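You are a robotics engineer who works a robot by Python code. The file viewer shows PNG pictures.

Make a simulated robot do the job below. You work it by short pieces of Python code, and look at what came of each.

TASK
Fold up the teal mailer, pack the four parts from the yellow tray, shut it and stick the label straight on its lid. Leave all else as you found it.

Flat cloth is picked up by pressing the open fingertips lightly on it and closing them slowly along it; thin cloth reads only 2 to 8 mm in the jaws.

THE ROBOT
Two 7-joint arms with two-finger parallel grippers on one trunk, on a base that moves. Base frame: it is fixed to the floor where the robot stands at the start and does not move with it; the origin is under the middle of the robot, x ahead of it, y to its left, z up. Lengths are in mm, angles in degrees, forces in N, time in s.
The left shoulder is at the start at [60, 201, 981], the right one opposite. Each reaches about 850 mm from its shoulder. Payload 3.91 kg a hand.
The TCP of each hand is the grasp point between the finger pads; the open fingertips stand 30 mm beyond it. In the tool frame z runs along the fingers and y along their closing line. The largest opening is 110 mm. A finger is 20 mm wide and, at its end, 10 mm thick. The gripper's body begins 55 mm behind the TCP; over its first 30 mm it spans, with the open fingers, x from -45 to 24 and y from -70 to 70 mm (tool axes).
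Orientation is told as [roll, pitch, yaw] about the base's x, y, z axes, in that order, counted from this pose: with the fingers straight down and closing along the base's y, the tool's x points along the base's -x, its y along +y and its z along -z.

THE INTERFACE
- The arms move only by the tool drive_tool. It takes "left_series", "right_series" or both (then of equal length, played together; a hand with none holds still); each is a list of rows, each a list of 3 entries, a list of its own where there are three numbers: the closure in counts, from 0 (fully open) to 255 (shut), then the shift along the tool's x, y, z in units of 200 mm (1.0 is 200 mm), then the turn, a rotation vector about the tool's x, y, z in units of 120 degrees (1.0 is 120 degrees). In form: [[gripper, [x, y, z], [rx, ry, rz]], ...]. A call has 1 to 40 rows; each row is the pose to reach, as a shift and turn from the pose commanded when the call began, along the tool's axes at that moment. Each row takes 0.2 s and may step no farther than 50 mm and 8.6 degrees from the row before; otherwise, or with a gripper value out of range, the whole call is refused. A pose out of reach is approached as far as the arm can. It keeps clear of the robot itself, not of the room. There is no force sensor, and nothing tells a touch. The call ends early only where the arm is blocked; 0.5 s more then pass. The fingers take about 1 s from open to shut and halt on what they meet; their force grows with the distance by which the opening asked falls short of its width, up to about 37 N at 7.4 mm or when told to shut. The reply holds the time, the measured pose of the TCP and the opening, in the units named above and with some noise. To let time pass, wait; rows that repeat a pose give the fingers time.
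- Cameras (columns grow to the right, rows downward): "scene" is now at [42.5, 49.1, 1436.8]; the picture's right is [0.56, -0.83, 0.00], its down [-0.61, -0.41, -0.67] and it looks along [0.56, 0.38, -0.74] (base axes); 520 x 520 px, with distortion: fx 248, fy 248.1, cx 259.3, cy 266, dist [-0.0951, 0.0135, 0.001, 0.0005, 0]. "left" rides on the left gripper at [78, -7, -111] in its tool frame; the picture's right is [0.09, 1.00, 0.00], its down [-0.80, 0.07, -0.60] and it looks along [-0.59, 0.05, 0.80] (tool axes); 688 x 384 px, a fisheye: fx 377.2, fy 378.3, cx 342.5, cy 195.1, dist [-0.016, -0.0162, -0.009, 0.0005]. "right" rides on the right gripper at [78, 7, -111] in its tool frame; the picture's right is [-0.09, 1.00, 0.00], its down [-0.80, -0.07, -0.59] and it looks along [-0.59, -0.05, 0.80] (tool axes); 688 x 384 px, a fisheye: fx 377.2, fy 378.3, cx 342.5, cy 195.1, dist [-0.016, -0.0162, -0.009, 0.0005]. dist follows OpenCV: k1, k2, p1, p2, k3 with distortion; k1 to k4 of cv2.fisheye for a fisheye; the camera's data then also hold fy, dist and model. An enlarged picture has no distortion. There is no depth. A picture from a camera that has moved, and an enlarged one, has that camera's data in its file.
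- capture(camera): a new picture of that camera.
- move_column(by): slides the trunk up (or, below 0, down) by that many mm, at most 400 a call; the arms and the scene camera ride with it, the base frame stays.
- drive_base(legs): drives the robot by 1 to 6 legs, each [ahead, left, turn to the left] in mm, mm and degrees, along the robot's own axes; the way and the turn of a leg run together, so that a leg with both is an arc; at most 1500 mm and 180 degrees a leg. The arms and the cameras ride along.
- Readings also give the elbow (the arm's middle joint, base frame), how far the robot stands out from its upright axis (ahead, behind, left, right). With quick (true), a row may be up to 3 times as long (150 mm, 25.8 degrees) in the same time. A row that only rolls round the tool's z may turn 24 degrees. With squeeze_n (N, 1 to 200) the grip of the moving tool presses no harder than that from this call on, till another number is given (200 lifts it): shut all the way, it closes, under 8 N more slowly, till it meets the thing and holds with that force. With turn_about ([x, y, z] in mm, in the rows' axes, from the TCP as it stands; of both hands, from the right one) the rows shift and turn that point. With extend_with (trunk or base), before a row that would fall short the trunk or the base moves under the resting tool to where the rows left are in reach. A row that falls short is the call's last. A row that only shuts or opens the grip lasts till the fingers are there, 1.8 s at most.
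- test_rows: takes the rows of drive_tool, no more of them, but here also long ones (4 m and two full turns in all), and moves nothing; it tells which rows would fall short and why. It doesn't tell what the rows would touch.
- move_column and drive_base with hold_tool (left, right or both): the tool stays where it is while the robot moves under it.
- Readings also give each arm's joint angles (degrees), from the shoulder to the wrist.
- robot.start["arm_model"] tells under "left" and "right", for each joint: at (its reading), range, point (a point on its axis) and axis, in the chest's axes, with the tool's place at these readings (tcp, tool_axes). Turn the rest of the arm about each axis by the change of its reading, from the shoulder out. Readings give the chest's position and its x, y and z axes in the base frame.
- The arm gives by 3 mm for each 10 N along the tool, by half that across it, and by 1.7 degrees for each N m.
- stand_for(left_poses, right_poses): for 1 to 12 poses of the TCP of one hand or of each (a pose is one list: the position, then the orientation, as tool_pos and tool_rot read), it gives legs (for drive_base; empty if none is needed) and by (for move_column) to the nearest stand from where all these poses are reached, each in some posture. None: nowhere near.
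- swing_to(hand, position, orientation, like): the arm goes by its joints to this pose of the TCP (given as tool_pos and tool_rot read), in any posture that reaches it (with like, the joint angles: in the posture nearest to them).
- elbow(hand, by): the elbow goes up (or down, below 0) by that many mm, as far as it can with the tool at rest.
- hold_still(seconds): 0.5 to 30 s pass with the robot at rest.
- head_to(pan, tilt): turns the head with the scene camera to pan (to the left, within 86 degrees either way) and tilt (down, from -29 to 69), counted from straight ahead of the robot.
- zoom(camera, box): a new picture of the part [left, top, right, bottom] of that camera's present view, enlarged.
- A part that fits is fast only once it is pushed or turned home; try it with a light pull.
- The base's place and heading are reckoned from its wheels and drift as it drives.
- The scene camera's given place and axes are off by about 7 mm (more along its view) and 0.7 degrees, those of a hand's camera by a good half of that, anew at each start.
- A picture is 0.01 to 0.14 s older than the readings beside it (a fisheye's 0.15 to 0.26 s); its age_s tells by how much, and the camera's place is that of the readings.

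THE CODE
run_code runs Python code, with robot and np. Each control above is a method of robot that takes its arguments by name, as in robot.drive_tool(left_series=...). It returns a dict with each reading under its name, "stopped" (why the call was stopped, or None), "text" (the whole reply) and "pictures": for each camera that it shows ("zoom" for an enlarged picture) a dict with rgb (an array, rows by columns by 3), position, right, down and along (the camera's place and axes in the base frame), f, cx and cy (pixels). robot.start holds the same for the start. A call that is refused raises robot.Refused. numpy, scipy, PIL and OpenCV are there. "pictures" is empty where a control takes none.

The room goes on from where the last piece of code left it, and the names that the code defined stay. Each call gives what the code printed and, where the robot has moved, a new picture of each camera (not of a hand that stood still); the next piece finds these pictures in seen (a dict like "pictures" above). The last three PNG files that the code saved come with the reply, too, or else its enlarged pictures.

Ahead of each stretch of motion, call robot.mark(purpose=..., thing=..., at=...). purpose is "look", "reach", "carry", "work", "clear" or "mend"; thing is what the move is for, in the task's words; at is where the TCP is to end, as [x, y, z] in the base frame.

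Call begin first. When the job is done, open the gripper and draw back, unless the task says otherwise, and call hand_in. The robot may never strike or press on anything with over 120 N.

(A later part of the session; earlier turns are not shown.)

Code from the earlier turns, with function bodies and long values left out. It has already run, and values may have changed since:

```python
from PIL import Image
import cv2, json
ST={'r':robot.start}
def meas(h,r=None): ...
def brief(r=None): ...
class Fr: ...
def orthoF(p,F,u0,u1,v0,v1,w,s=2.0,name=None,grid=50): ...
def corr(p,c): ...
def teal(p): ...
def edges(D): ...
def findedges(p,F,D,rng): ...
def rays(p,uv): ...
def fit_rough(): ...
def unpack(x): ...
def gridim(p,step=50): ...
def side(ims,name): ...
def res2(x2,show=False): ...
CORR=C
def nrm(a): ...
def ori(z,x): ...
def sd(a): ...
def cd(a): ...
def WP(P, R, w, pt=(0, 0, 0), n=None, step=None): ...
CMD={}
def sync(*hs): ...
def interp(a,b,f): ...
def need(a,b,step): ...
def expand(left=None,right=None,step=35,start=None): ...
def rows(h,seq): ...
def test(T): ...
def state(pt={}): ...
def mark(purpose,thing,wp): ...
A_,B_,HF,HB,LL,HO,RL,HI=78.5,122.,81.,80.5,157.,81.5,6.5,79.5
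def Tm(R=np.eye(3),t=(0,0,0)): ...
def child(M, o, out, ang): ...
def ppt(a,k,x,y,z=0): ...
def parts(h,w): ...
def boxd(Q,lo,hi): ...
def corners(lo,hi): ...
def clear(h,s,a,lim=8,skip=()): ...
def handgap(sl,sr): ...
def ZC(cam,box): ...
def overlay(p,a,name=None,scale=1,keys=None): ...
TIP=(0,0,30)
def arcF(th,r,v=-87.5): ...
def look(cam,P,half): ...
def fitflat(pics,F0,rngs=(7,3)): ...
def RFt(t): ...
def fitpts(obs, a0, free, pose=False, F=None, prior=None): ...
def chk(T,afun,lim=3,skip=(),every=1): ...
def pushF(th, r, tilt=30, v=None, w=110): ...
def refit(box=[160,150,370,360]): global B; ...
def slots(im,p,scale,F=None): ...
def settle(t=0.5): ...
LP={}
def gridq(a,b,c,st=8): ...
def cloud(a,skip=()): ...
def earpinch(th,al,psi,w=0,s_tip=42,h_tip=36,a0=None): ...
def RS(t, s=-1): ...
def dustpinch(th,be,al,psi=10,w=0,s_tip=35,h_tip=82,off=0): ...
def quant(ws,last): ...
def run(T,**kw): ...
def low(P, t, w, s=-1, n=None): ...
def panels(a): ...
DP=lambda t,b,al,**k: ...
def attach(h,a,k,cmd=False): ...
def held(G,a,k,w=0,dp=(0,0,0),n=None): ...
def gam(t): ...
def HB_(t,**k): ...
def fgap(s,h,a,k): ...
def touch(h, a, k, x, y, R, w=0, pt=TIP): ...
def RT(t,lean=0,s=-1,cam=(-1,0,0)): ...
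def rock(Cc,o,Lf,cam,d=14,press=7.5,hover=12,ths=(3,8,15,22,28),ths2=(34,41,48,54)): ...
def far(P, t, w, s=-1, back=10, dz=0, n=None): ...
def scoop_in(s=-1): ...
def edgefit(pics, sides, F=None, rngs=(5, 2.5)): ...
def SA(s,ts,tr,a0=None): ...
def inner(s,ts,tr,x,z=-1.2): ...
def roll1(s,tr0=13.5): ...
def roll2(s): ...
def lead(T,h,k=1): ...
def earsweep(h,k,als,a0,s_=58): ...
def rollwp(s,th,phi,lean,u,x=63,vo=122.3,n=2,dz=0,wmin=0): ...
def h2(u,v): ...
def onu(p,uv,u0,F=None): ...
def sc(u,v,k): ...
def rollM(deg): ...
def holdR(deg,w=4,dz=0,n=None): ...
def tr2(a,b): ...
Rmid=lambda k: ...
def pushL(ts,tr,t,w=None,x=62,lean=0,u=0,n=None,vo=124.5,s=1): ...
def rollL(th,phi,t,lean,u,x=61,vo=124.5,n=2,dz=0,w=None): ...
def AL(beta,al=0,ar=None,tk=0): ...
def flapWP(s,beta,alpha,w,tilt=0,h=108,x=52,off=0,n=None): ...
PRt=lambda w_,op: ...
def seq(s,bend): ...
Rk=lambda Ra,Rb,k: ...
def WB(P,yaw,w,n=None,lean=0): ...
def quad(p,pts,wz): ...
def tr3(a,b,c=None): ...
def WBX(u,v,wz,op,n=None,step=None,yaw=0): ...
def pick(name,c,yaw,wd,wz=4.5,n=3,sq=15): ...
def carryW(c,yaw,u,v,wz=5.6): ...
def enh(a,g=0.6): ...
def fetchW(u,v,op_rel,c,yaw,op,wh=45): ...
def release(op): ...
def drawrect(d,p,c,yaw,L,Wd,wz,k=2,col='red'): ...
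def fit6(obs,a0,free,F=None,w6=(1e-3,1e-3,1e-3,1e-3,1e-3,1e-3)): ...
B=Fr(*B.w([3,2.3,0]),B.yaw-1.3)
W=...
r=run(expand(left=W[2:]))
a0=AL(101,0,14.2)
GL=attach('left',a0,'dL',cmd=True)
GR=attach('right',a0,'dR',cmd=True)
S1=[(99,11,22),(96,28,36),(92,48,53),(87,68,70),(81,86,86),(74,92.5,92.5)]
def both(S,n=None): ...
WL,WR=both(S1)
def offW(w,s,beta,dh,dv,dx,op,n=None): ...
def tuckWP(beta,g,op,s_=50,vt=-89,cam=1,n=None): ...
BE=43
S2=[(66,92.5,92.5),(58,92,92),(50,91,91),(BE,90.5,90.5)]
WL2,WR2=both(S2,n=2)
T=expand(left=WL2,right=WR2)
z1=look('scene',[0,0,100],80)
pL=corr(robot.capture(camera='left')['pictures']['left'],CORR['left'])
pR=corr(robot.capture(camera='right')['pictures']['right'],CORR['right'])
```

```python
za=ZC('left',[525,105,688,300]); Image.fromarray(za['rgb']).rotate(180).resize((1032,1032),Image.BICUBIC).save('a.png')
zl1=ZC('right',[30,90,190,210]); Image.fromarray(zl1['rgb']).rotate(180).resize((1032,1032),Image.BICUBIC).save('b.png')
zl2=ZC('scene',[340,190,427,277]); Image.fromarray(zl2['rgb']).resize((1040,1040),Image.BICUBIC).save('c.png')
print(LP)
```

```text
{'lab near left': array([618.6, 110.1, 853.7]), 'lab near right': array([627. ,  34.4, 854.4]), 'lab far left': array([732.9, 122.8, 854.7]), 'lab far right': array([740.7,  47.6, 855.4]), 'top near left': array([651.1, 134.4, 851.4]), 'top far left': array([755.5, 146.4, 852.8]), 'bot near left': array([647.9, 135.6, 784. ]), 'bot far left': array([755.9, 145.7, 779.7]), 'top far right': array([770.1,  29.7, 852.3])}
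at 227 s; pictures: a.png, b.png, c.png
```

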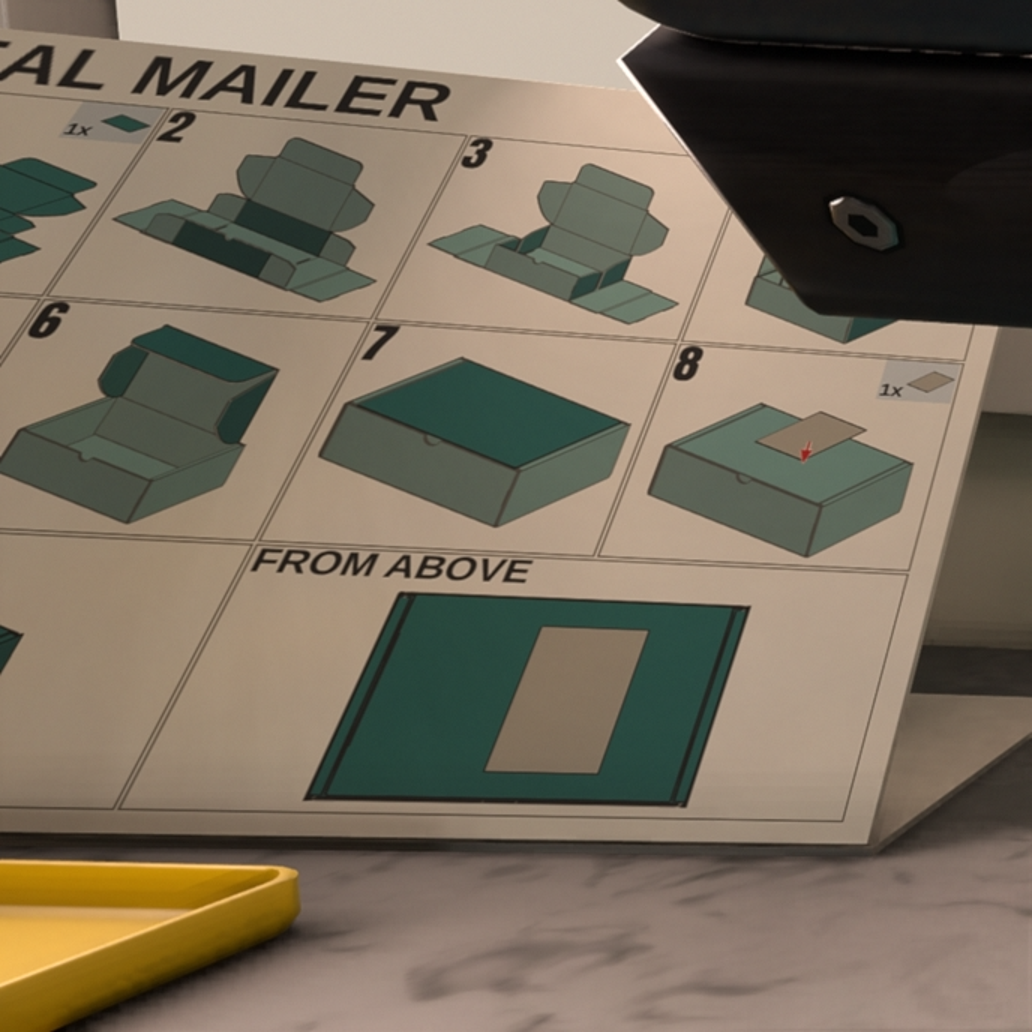

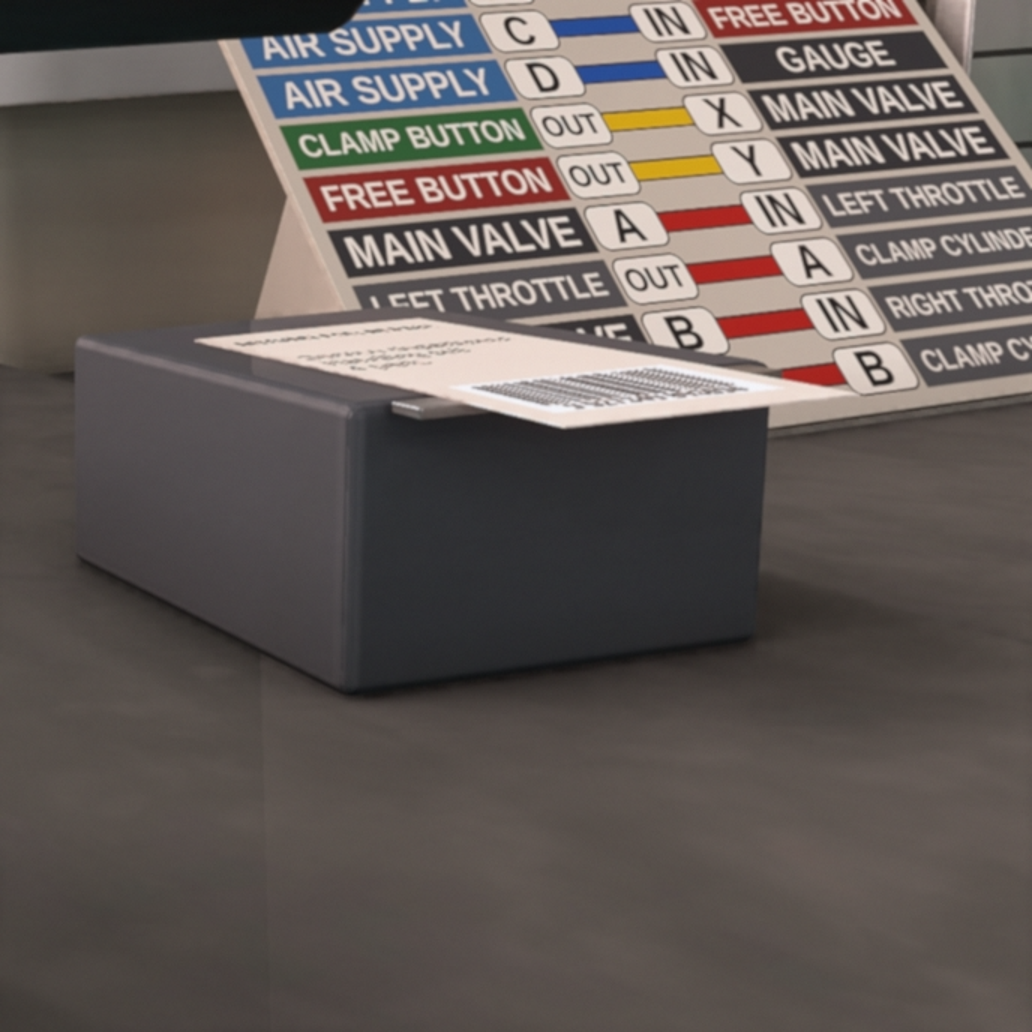

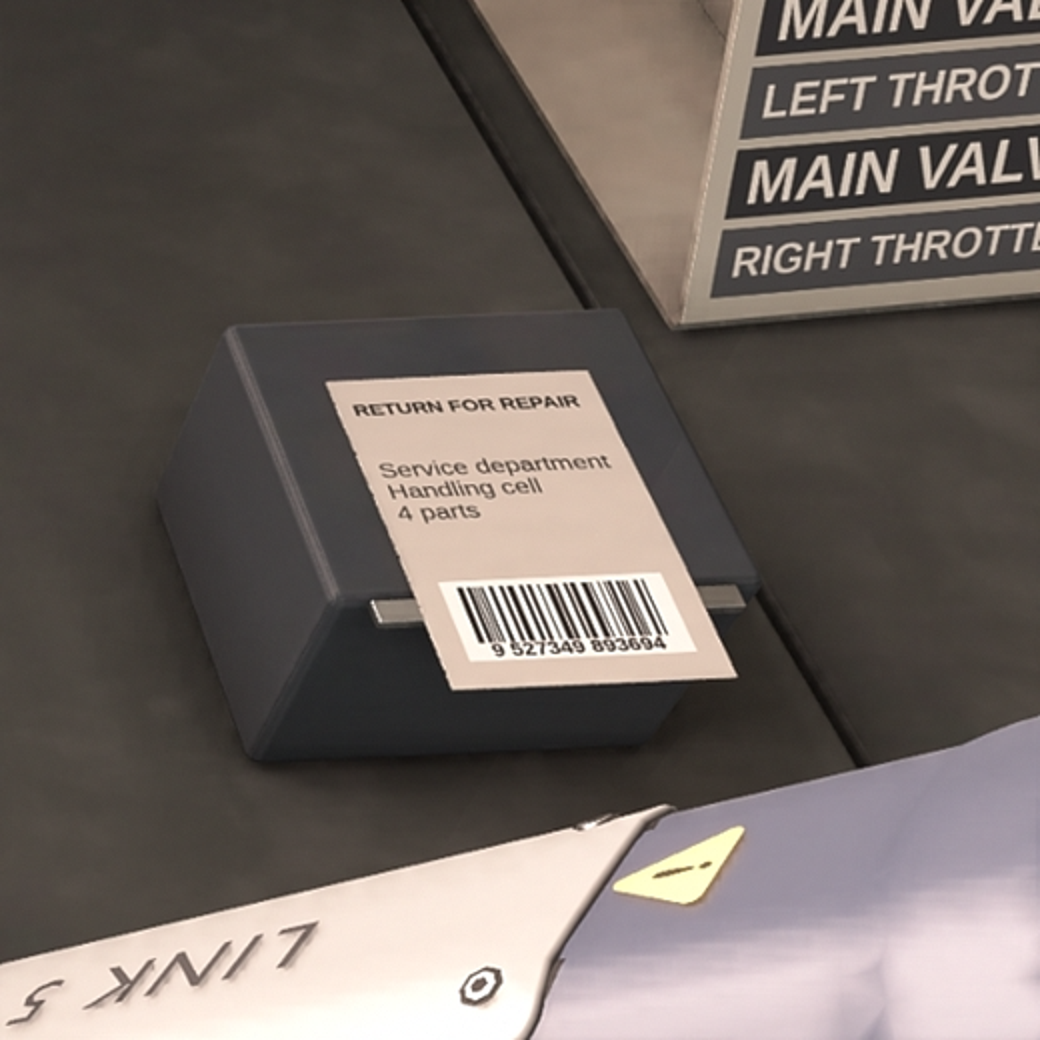

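```python
Hh=cv2.getPerspectiveTransform(np.float32([(400,593),(750,606),(686,806),(305,799)]),np.float32([(81,124),(81,-124),(-81,-124),(-81,124)]))
Q=cv2.perspectiveTransform(np.float32([[(541,627),(648,630),(599,773),(486,771)]]),Hh)[0]; print(Q,Q.mean(0))
aT=AL(BE+0.5,90)
def mixW(a,b,k,dp=(0,0,0),op=None,kr=None):
    Ra,Rb=B.R.T@a['R'],B.R.T@b['R']; t=np.array(TIP,float)
    Pa,Pb=B.l(a['p']+a['R']@t),B.l(b['p']+b['R']@t)
    return WP(Pa+(Pb-Pa)*k+np.array(dp),Rk(Ra,Rb,k if kr is None else kr),a['w']+(b['w']-a['w'])*k if op is None else op,TIP)
cR_=CMD['right']; cL_=CMD['left']
o1=offW(cR_,-1,BE,31,2,9,13,n=2); preT=tuckWP(BE+0.5,0,34,vt=-128)
WRb=[dict(cR_,w=13,n=1),o1,mixW(o1,preT,.3,(0,-38,-4),18,kr=.2),mixW(o1,preT,.7,(0,-28,0),30,kr=.68),preT]
T=expand(right=WRb); test(T); chk(T,aT,6)
def diagWP(beta,g,op=None,back=0,v=30,c=45,n=None,shift=0):
    P=panels(AL(beta,90,None,g)); A=(P['lid'][0]@[LL-c,v,-1.25,1])[:3]; Cc=(P['tuck'][0]@[c,v,-1.25,1])[:3]
    y=nrm(A-Cc); z=np.array([y[2],0,-y[0]]); d=np.linalg.norm(A-Cc)
    return WP((A+Cc)/2-z*back+y*shift,ori(z,[0,1,0]),d if op is None else op,TIP,n=n)
dg=diagWP(35,98); print(B.l(dg['p']+dg['R']@dg['pt']),dg['w'],B.R.T@dg['R'])
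o2=offW(cL_,1,BE,29,4,11,13,n=2); waitL=diagWP(35,98,76,back=55,v=175)
WLb=[dict(cL_,w=13,n=1),o2,mixW(o2,waitL,.25,(-6,45,-10),25,kr=.15),mixW(o2,waitL,.65,(-4,25,0),60,kr=.65),waitL]
T=expand(left=WLb); test(T); chk(T,aT,6)
```

```text
[[ 56.9  18. ]
 [ 57.5 -57.1]
 [-57.5 -58.5]
 [-57.8  16.4]] [ -0.3 -20.3]
test: 19 rows; every row is in reach
right 0 [('f+', 'dR', 5.8), ('f-', 'dR', 4.0), ('F-', 'dR', 5.1)]
right 1 [('f+', 'dR', 4.8), ('f-', 'dR', 5.1)]
[-42.1  30.  139.8] 60.9320865597026 [[-0.   1.   0.2]
 [ 1.   0.   0. ]
 [ 0.   0.2 -1. ]]
test: 16 rows; every row is in reach
left 0 [('f+', 'dL', 5.0), ('f-', 'dL', 4.9), ('F+', 'dL', 5.5), ('F-', 'dL', 5.2)]
left 1 [('f-', 'dL', 2.9)]
left 2 [('f-', 'dL', 4.4)]
at 227 s; pictures: scene
```

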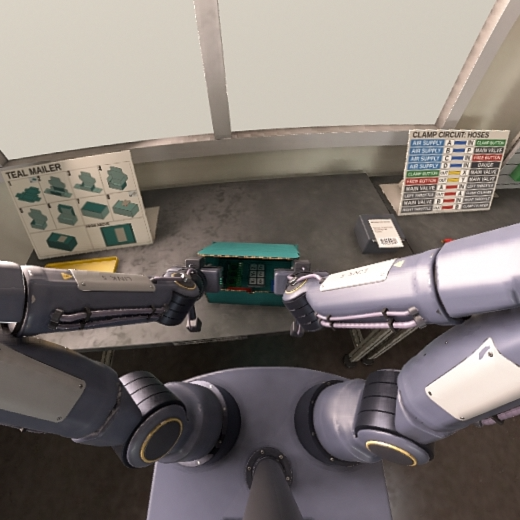

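```python
o1=offW(cR_,-1,BE,36,2,10,13,n=3)
WRb=[dict(cR_,w=13,n=1),o1,mixW(o1,preT,.3,(0,-38,-4),18,kr=.2),mixW(o1,preT,.7,(0,-28,0),30,kr=.68),preT]
T=expand(right=WRb); r=test(T); chk(T,aT,4)
if r['every row is in reach']:
    mark('reach','teal mailer: tuck flap',tuckWP(BE+0.5,0,34))
    run(T); settle(); state()
    pR=corr(robot.capture(camera='right')['pictures']['right'],CORR['right']); overlay(pR,aT,'r.png',2,keys=['lid','tuck','dR','rR'])
    z1=look('scene',[0,0,100],80); overlay(z1,aT,'s.png',2)
```

```text
test: 20 rows; every row is in reach
at 227 s; pictures: scene
```

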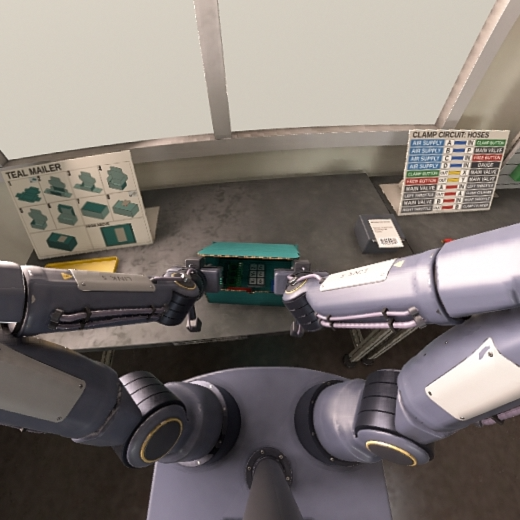

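```python
def ok(T): return 'every row is in reach' in test(T)['text']
if ok(T):
    mark('reach','teal mailer: tuck flap',tuckWP(BE+0.5,0,34))
    run(T); settle(); state()
    pR=corr(robot.capture(camera='right')['pictures']['right'],CORR['right']); overlay(pR,aT,'r.png',2,keys=['lid','tuck','dR','rR'])
    z1=look('scene',[0,0,100],80); overlay(z1,aT,'s.png',2)
```

```text
test: 20 rows; every row is in reach
t 232.0 stopped None chest z 981.5
  left pt [-57.6 110.8 138.4] err [-0.4 -1.7  1.1] rot err [ 0.   0.2 -0.3] w 1.8 q [ -32.    8.  -10.  146. -118.   30.  123.]
  right pt [ -71.1 -130.1  223.9] err [ 0.5 -2.1 -0.5] rot err [-0.   0.1  0. ] w 34.1 q [-100.  -58.  -96.  123.   17.   47.   32.]
at 232 s; pictures: scene, right, r.png, s.png
```

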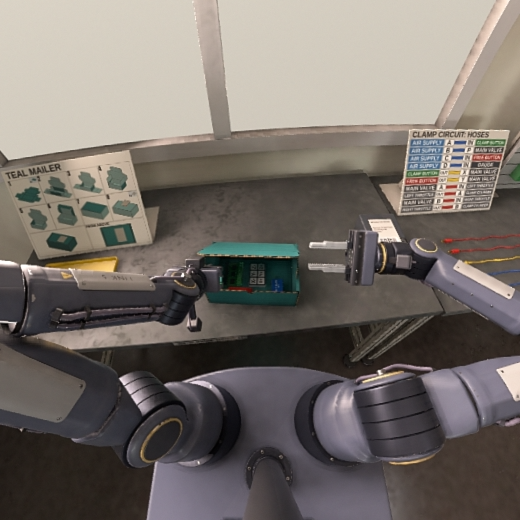

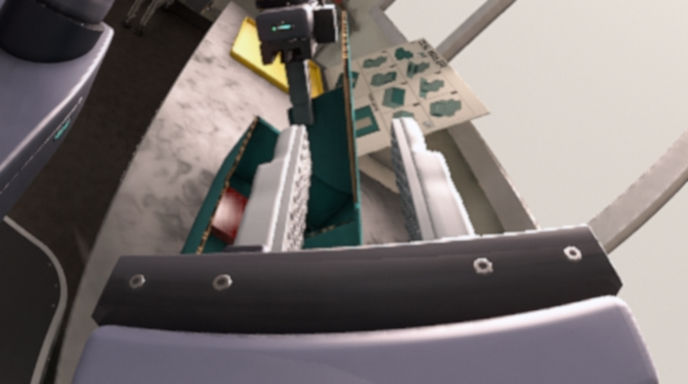

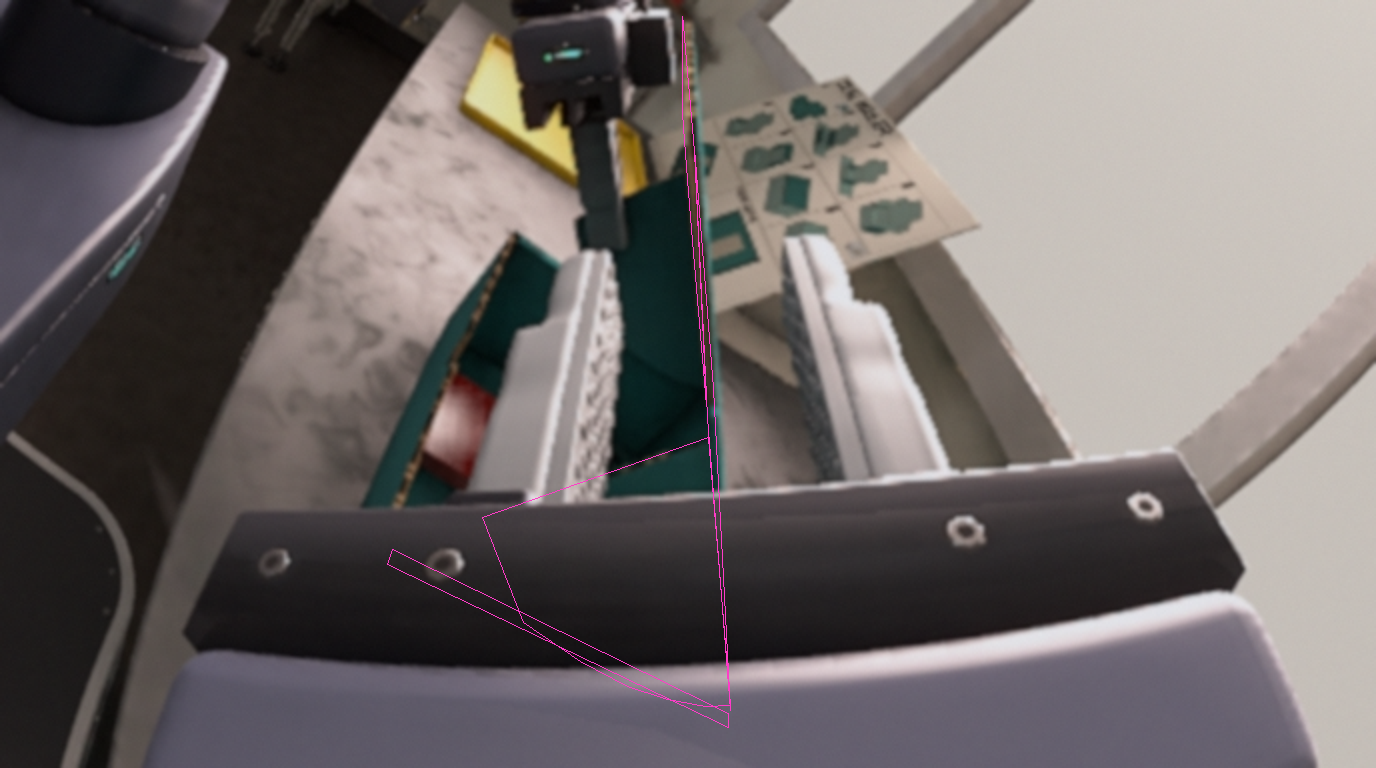

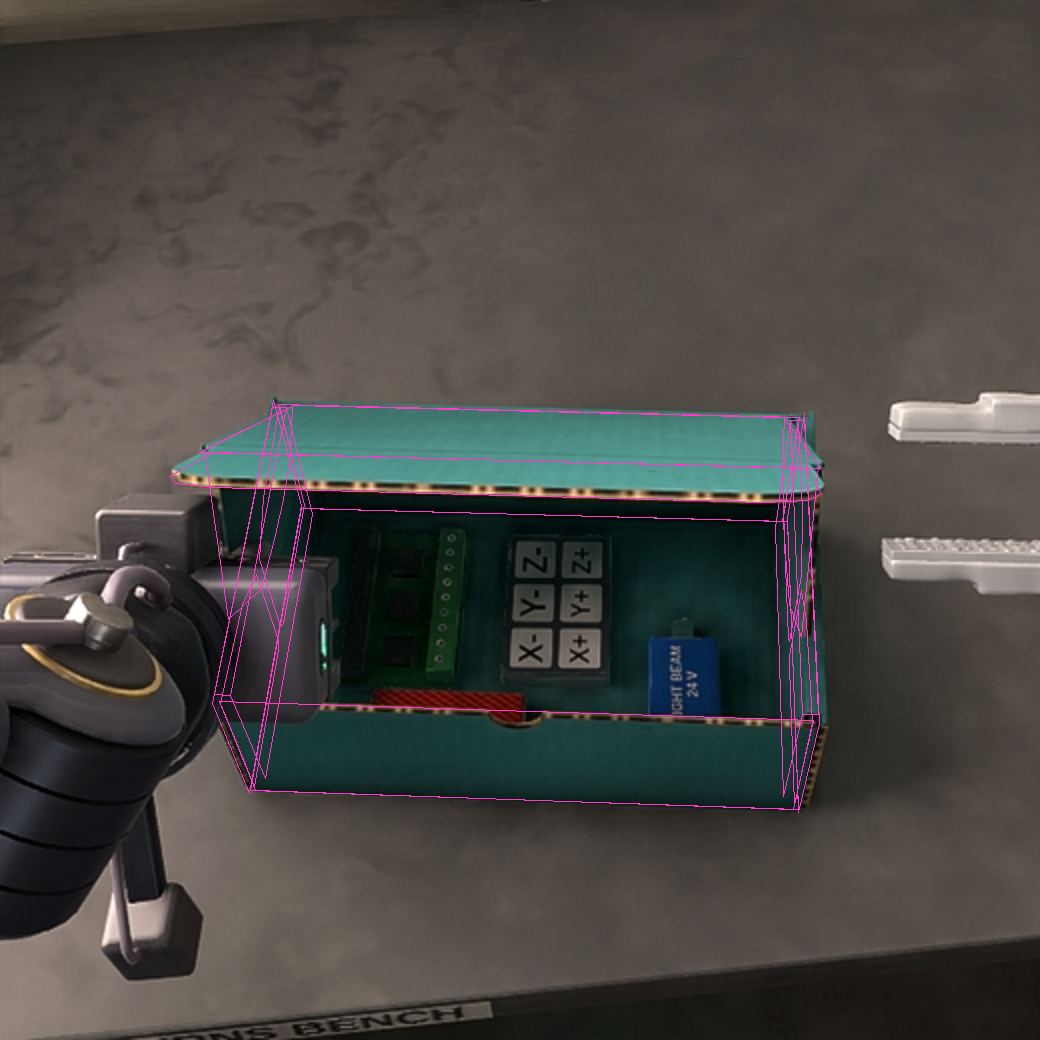

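```python
B0=BE+0.6
Wp=[tuckWP(B0,0,20,vt=-100,n=2),tuckWP(B0,0,14,vt=-88,n=1)]
SF=[(B0,12),(42.5,30),(40.5,52),(38,75),(35,98)]
Tx=expand(right=Wp+[tuckWP(b_,g_,0,vt=-88) for b_,g_ in SF]); print(ok(Tx))
for b_,g_ in SF: print(clear('right',tuckWP(b_,g_,2.5,vt=-88),AL(b_,89,None,g_),6,skip=('tuck',)))
o2=offW(cL_,1,BE,33,4,12,13,n=3)
WLb=[dict(cL_,w=13,n=1),o2,mixW(o2,waitL,.25,(-6,45,-10),25,kr=.15),mixW(o2,waitL,.65,(-4,25,0),60,kr=.65),waitL]
TL=expand(left=WLb); okL=ok(TL); chk(TL,aT,4)
if okL:
    mark('reach','teal mailer: tuck flap',Wp[-1])
    run(expand(right=Wp)); r=run(expand(right=[tuckWP(B0,0,0,vt=-88,n=1)])); state()
    if 1<r['right_width']<4:
        mark('clear','teal mailer: left dust flap',waitL)
        run(TL); state()
        z1=look('scene',[0,0,100],80); overlay(z1,aT,'s.png',2)
```

```text
test: 19 rows; every row is in reach
True
[]
[]
[]
[]
[('f-', 'dR', 2.7), ('F-', 'dR', 3.3)]
test: 17 rows; every row is in reach
left 1 [('f-', 'dL', 3.5)]
left 2 [('f-', 'dL', 2.2)]
t 234.4 stopped None chest z 981.5
  left pt [-57.6 110.8 138.4] err [-0.4 -1.7  1.1] rot err [ 0.1  0.1 -0.2] w 1.8 q [ -32.    8.  -10.  146. -118.   30.  123.]
  right pt [-72.6 -88.5 224.2] err [-1.2 -0.5 -0.7] rot err [ 0.4  0.1 -0.1] w 1.8 q [-107.  -60.  -97.  125.   18.   38.   31.]
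t 239.3 stopped None chest z 981.3
  left pt [-56.4 174.8 194. ] err [-1.1 -0.2  0.8] rot err [-0.  -0.2 -0.1] w 76.0 q [-64.  -3. -48. 116. -28.  60. -67.]
  right pt [-72.1 -89.6 225.8] err [-0.7 -1.6  0.9] rot err [ 0.4  0.2 -0. ] w 1.8 q [-107.  -60.  -97.  125.   18.   38.   31.]
at 239 s; pictures: scene, right, left, s.png
```

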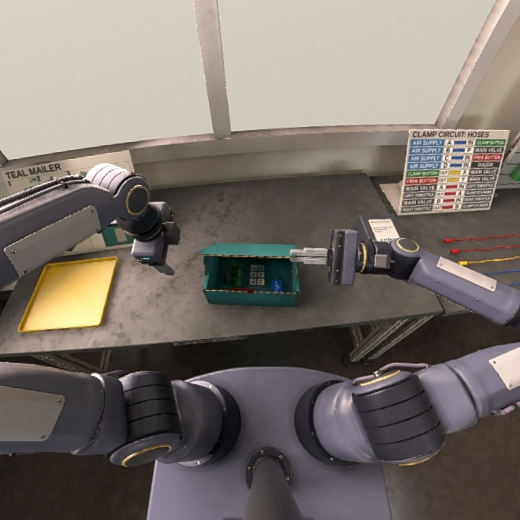

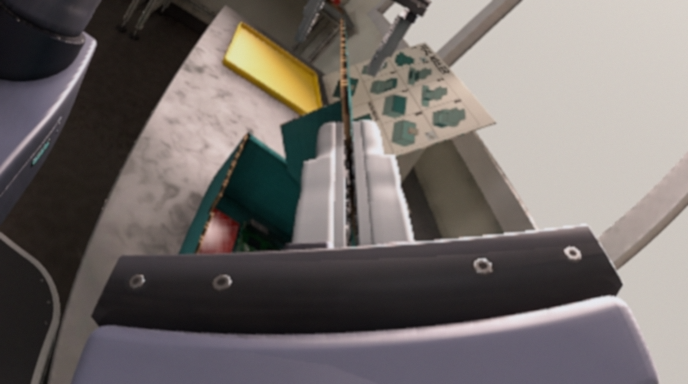

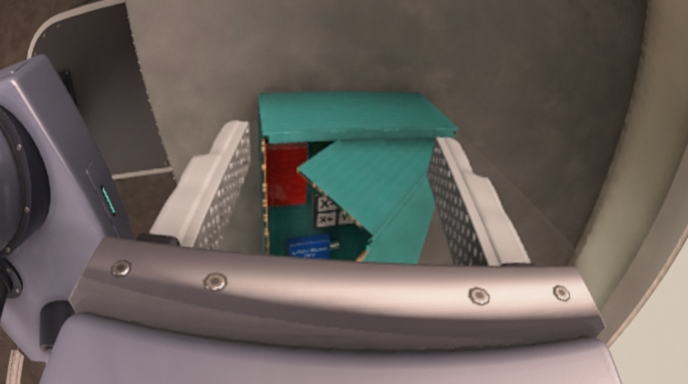

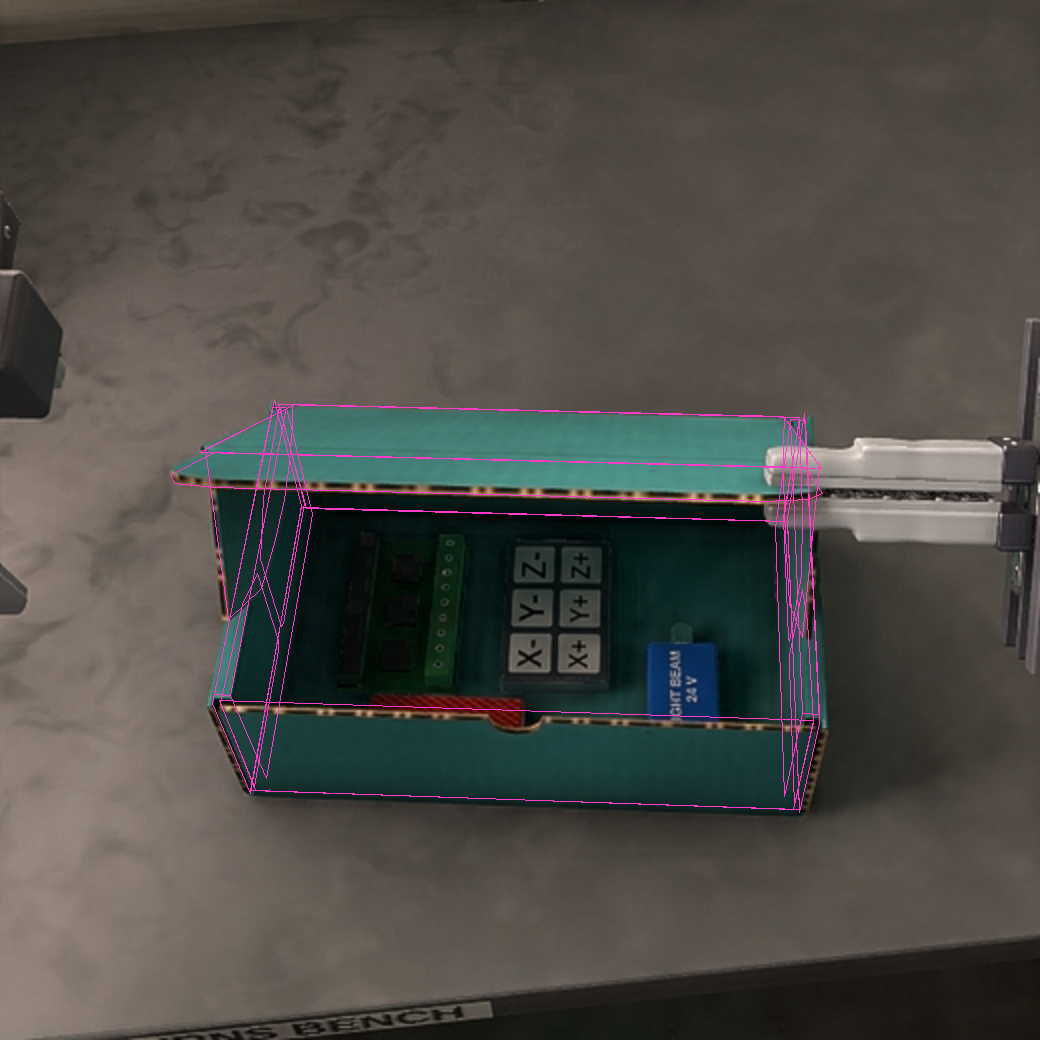

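```python
GT=attach('right',AL(B0,90),'tuck',cmd=True)
SF=[(B0,12),(42.5,30),(40.5,52),(38,75),(35,97)]
WF=[held(GT,AL(b_,90,None,g_),'tuck') for b_,g_ in SF]
mark('work','teal mailer: fold the tuck flap',WF[-1])
run(expand(right=WF)); settle(); state()
aF=AL(35,89,None,97)
z1=look('scene',[0,0,100],80); overlay(z1,aF,'s.png',2)
pL=corr(robot.capture(camera='left')['pictures']['left'],CORR['left']); overlay(pL,aF,'l.png',2,keys=['lid','dL','tuck','rL','f','oL'])
pR=corr(robot.capture(camera='right')['pictures']['right'],CORR['right']); overlay(pR,aF,'r.png',2,keys=['lid','tuck','dR','rR','oR'])
```

```text
t 243.5 stopped None chest z 985.5
  left pt [-56.3 174.9 193.9] err [-1.  -0.   0.7] rot err [-0.1 -0.2 -0.1] w 76.0 q [-64.  -3. -49. 116. -28.  59. -67.]
  right pt [ -73.9 -117.6  127.8] err [-0.3  0.4 -0. ] rot err [-0.1  0.3 -0.1] w 1.8 q [-106.  -75. -109.  124.   -0.   37.  -76.]
at 243 s; pictures: scene, right, s.png, l.png, r.png
```

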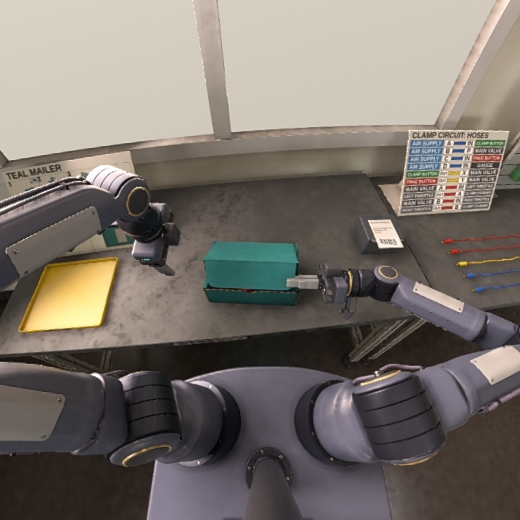

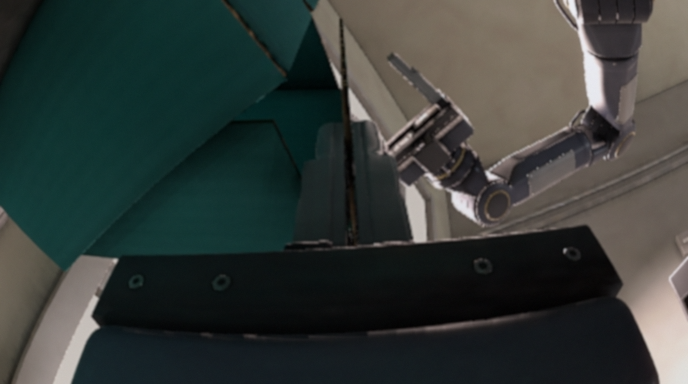

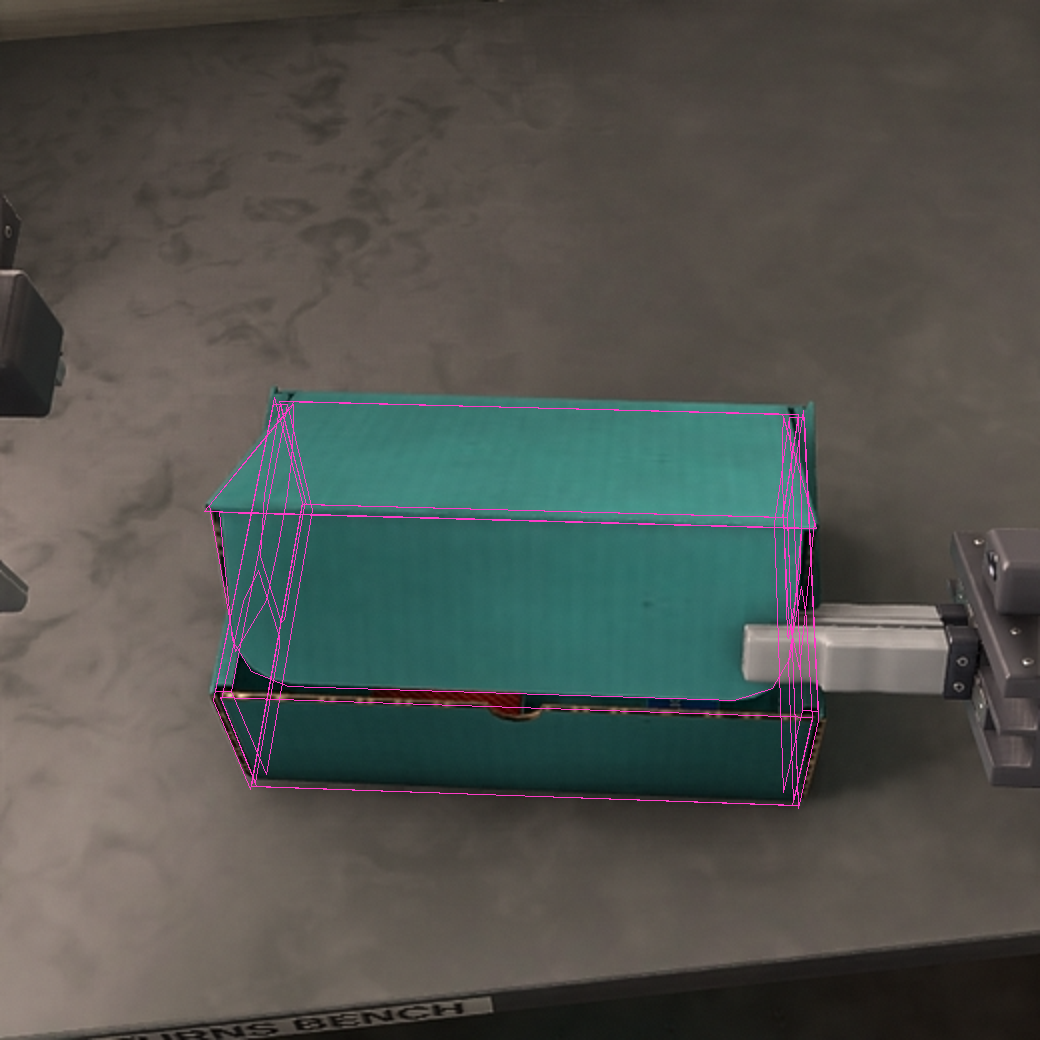

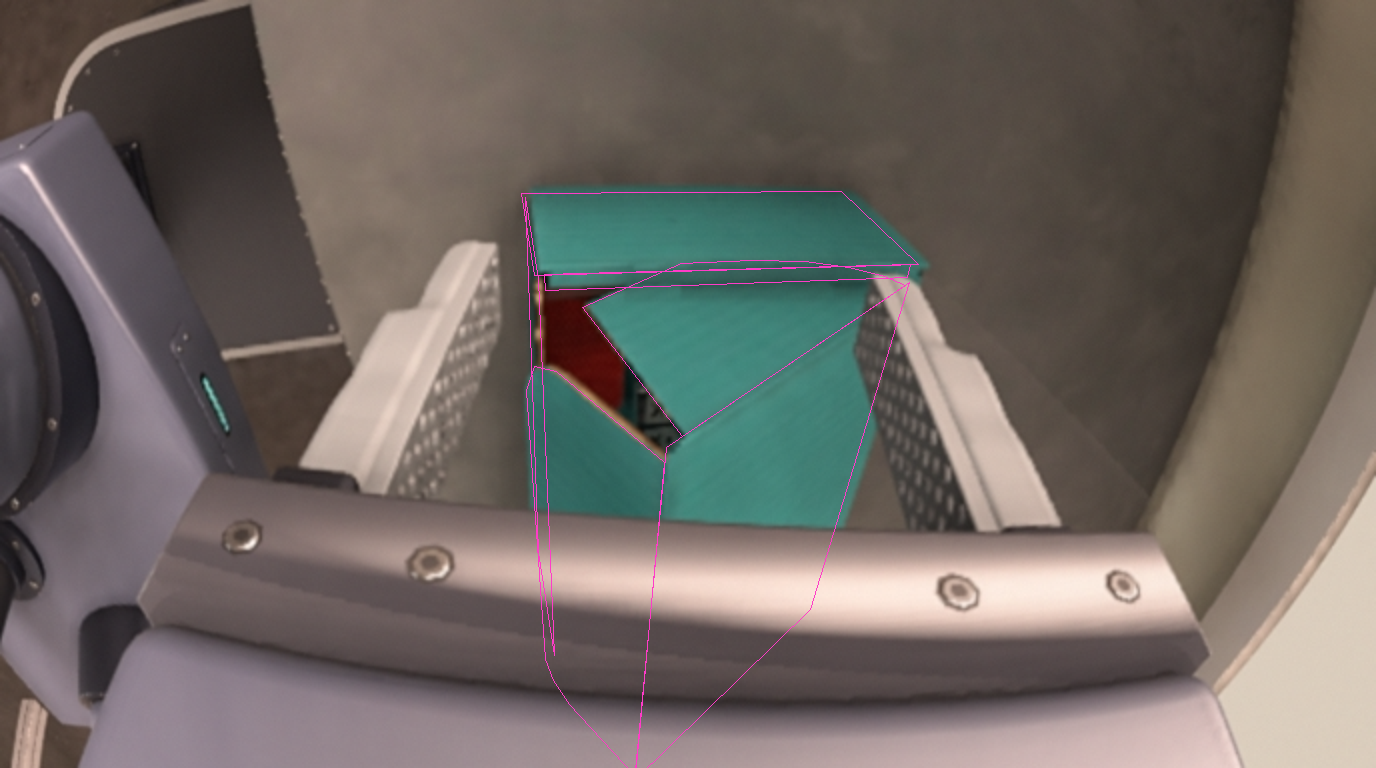

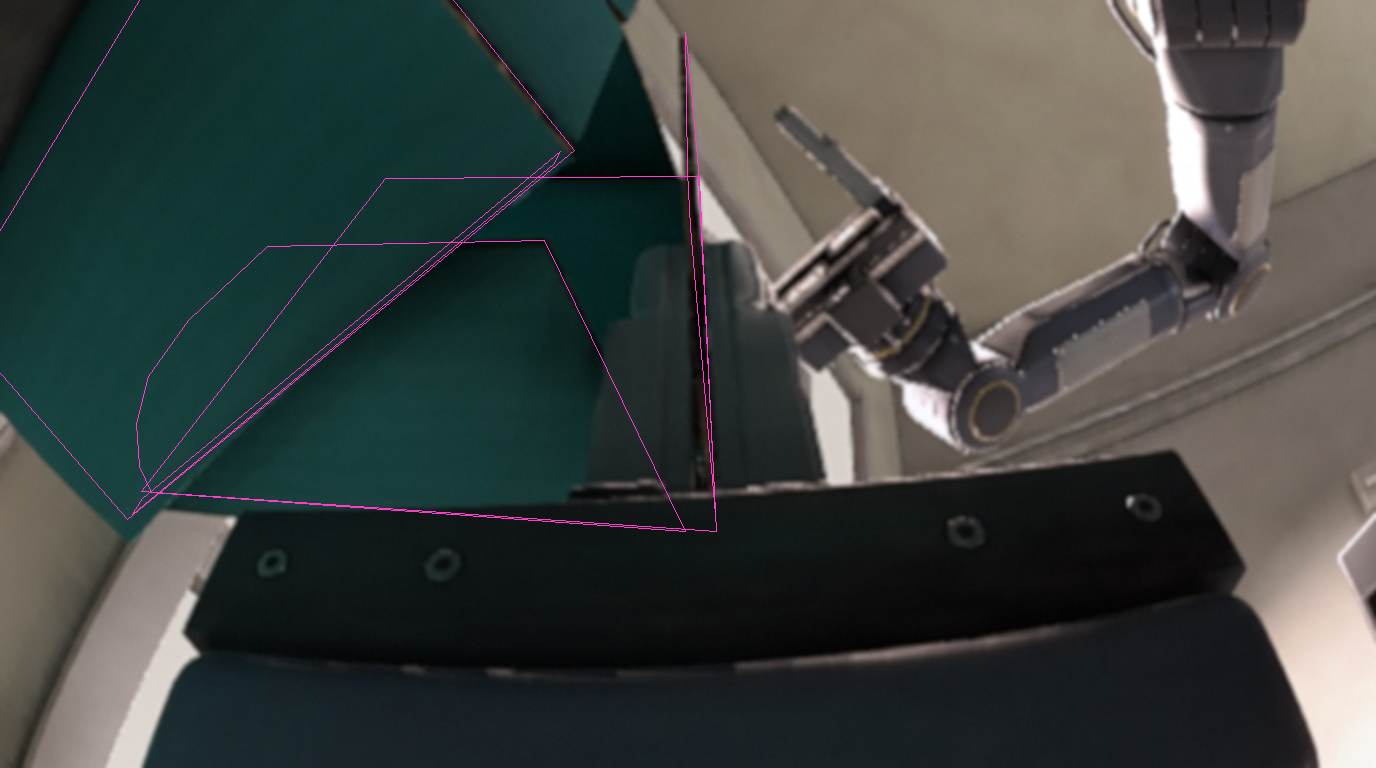

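```python
print(ST['r']['right_elbow'],ST['r']['left_elbow'])
obs=[(z1,h2(222,694),'f',(HF+1,-120.4,-2)),(z1,h2(812,716),'f',(HF+1,120.4,-2)),(z1,h2(254,778),'f',(-1,-121,-3.5)),(z1,h2(797,798),'f',(-1,121,-3.5)),
(z1,h2(206,507),'lid',(157,112.5,0)),(z1,h2(817,526),'lid',(157,-112.5,0)),(z1,h2(275,389),'oL',(HO,-80,0)),(z1,h2(812,404),'oR',(HO,80,0)),
(pL,h2(929,266),'oL',(HO,-80,-1.2)),(pL,h2(530,190),'oL',(0,80,-1.2)),(pL,h2(846,187),'oL',(0,-80,-1.2)),(pL,h2(585,307),'dL',(71.3,-123.5,0)),(pL,h2(669,450),'lid',(157,112.5,0)),
(pR,h2(128,540),'oR',(HO,80,-1.2)),(pR,h2(568,156),'oR',(HO,-80,-1.2)),(pR,h2(541,243),'dR',(71.3,123.5,0))]
print([ppt(aF,k,*q).round(0) for _,_,k,q in obs])
a6,x6=fit6(obs,aF,['lid'])
P6=panels(a6); print('crease',ppt(a6,'lid',LL,0,0),'nominal',ppt(aF,'lid',LL,0,0),'hinge',ppt(a6,'lid',0,0,0),'front bottom',ppt(a6,'f',0,0,0))
overlay(z1,a6,'s.png',2)
```

```text
[284.3, -97.6, 960.5] [124.9, 745.8, 1296.1]
[array([-81., 120.,  83.]), array([ -81., -120.,   83.]), array([-82., 121.,   0.]), array([ -82., -121.,    0.]), array([-50., 112., 172.]), array([ -50., -112.,  172.]), array([ 80., 122.,  83.]), array([  80., -122.,   83.]), array([ 80., 123.,  83.]), array([-80., 123.,   1.]), array([ 80., 123.,   1.]), array([-64., 114.,  94.]), array([-50., 112., 172.]), array([  80., -123.,   83.]), array([ -80., -123.,   83.]), array([ -64., -114.,   94.])]
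t,r [ 3.5 -0.3  1.6  0.  -0.9 -0.2] {'lid': 55.1} res [-1.5  0.2  1.2  0.   0.1  3.7 -0.5  4.1 -0.4  0.5 -0.   0.4  0.4  0.  -2.8 -0.2 -0.7  0.3  0.3  0.5  2.5  2.9  1.5  0.5  0.4 -0.2  0.6 -2.  -0.4  0.8 -0.5
  0.7]
crease [-49.4  -0.2 172.6] nominal [-50.1   0.  172. ] hinge [80.7 -0.6 84.8] front bottom [-75.   -0.    1.8]
at 243 s; pictures: s.png
```

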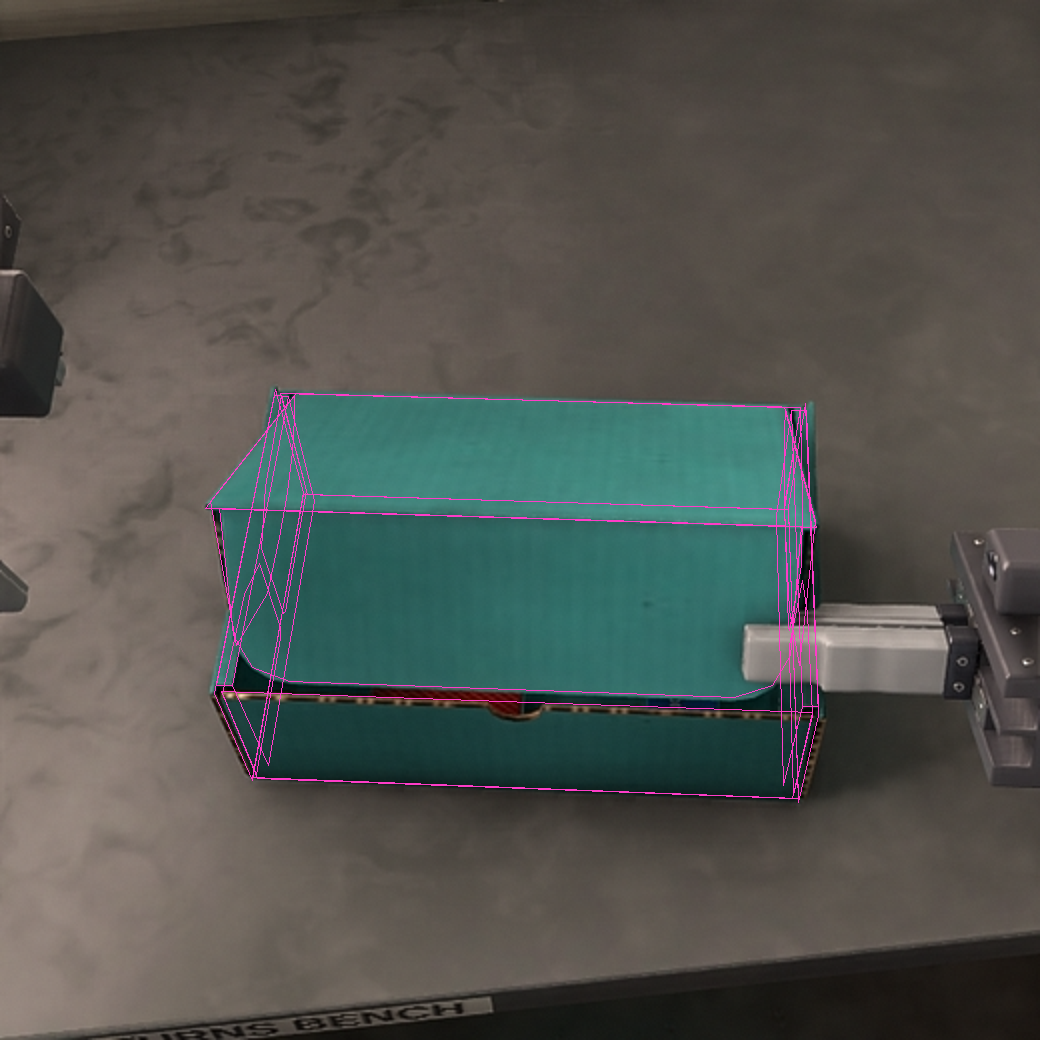

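```python
B=Fr(*B.w([0.6,-0.2,0]),B.yaw-0.15)
Wd=[diagWP(35,97,76,back=52,v=70),diagWP(35,97,76,back=30,v=30),diagWP(35,97,76,back=0,v=25,n=2)]
cl=diagWP(35,97,None,v=25,n=1); print(cl['w']); cl['w']-=1.0
T=expand(left=Wd); chk(T,aF,4); print(min(handgap(s_,CMD['right']) for s_ in T['left']))
Wn=[diagWP(35,110,v=25),diagWP(22,110,v=25)]; ok(expand(left=Wd+Wn))
mark('reach','teal mailer: lid and tuck flap',cl)
run(T); run(expand(left=[cl])); state()
c=CMD['right']; Mt=panels(aF)['tuck'][0]; out=-B.R@Mt[:3,2]
Wr=[dict(c,w=8,n=1),dict(c,p=c['p']+out*1.0-B.R[:,1]*12,w=8,n=1),dict(c,p=c['p']+out*1.5-B.R[:,1]*55,w=8,n=2)]
mark('clear','teal mailer: tuck flap',Wr[-1])
run(expand(right=Wr)); settle(); state()
z1=look('scene',[0,0,100],80); overlay(z1,aF,'s.png',2)
pL=corr(robot.capture(camera='left')['pictures']['left'],CORR['left']); overlay(pL,aF,'l.png',2,keys=['lid','dL','tuck','rL','f','oL'])
pR=corr(robot.capture(camera='right')['pictures']['right'],CORR['right']); overlay(pR,aF,'r.png',2,keys=['lid','tuck','dR','rR','oR'])
```

```text
61.5081936413889
(103.0, 'f-', 'f+')
test: 11 rows; every row is in reach
t 246.9 stopped None chest z 980.9
  left pt [-41.5  25.9 141.8] err [0.9 0.8 1.7] rot err [ 0.1 -0.2  0.1] w 60.2 q [-67.  22. -40. 115. -13.  46. -56.]
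  right pt [ -74.3 -120.4  127.7] err [-0.4 -2.4 -0.1] rot err [0.  0.3 0.1] w 1.8 q [-106.  -75. -109.  124.    0.   37.  -76.]
t 249.3 stopped None chest z 980.9
  left pt [-42.2  25.8 142.1] err [0.3 0.8 2.1] rot err [-0. -0. -0.] w 60.2 q [-67.  22. -40. 114. -13.  46. -57.]
  right pt [ -76.  -173.4  127.7] err [-0.8 -0.4 -0.8] rot err [ 0.  -0.1  0. ] w 7.3 q [ -98.  -73. -106.  121.   -0.   48.  -76.]
at 249 s; pictures: scene, right, left, s.png, l.png, r.png
```

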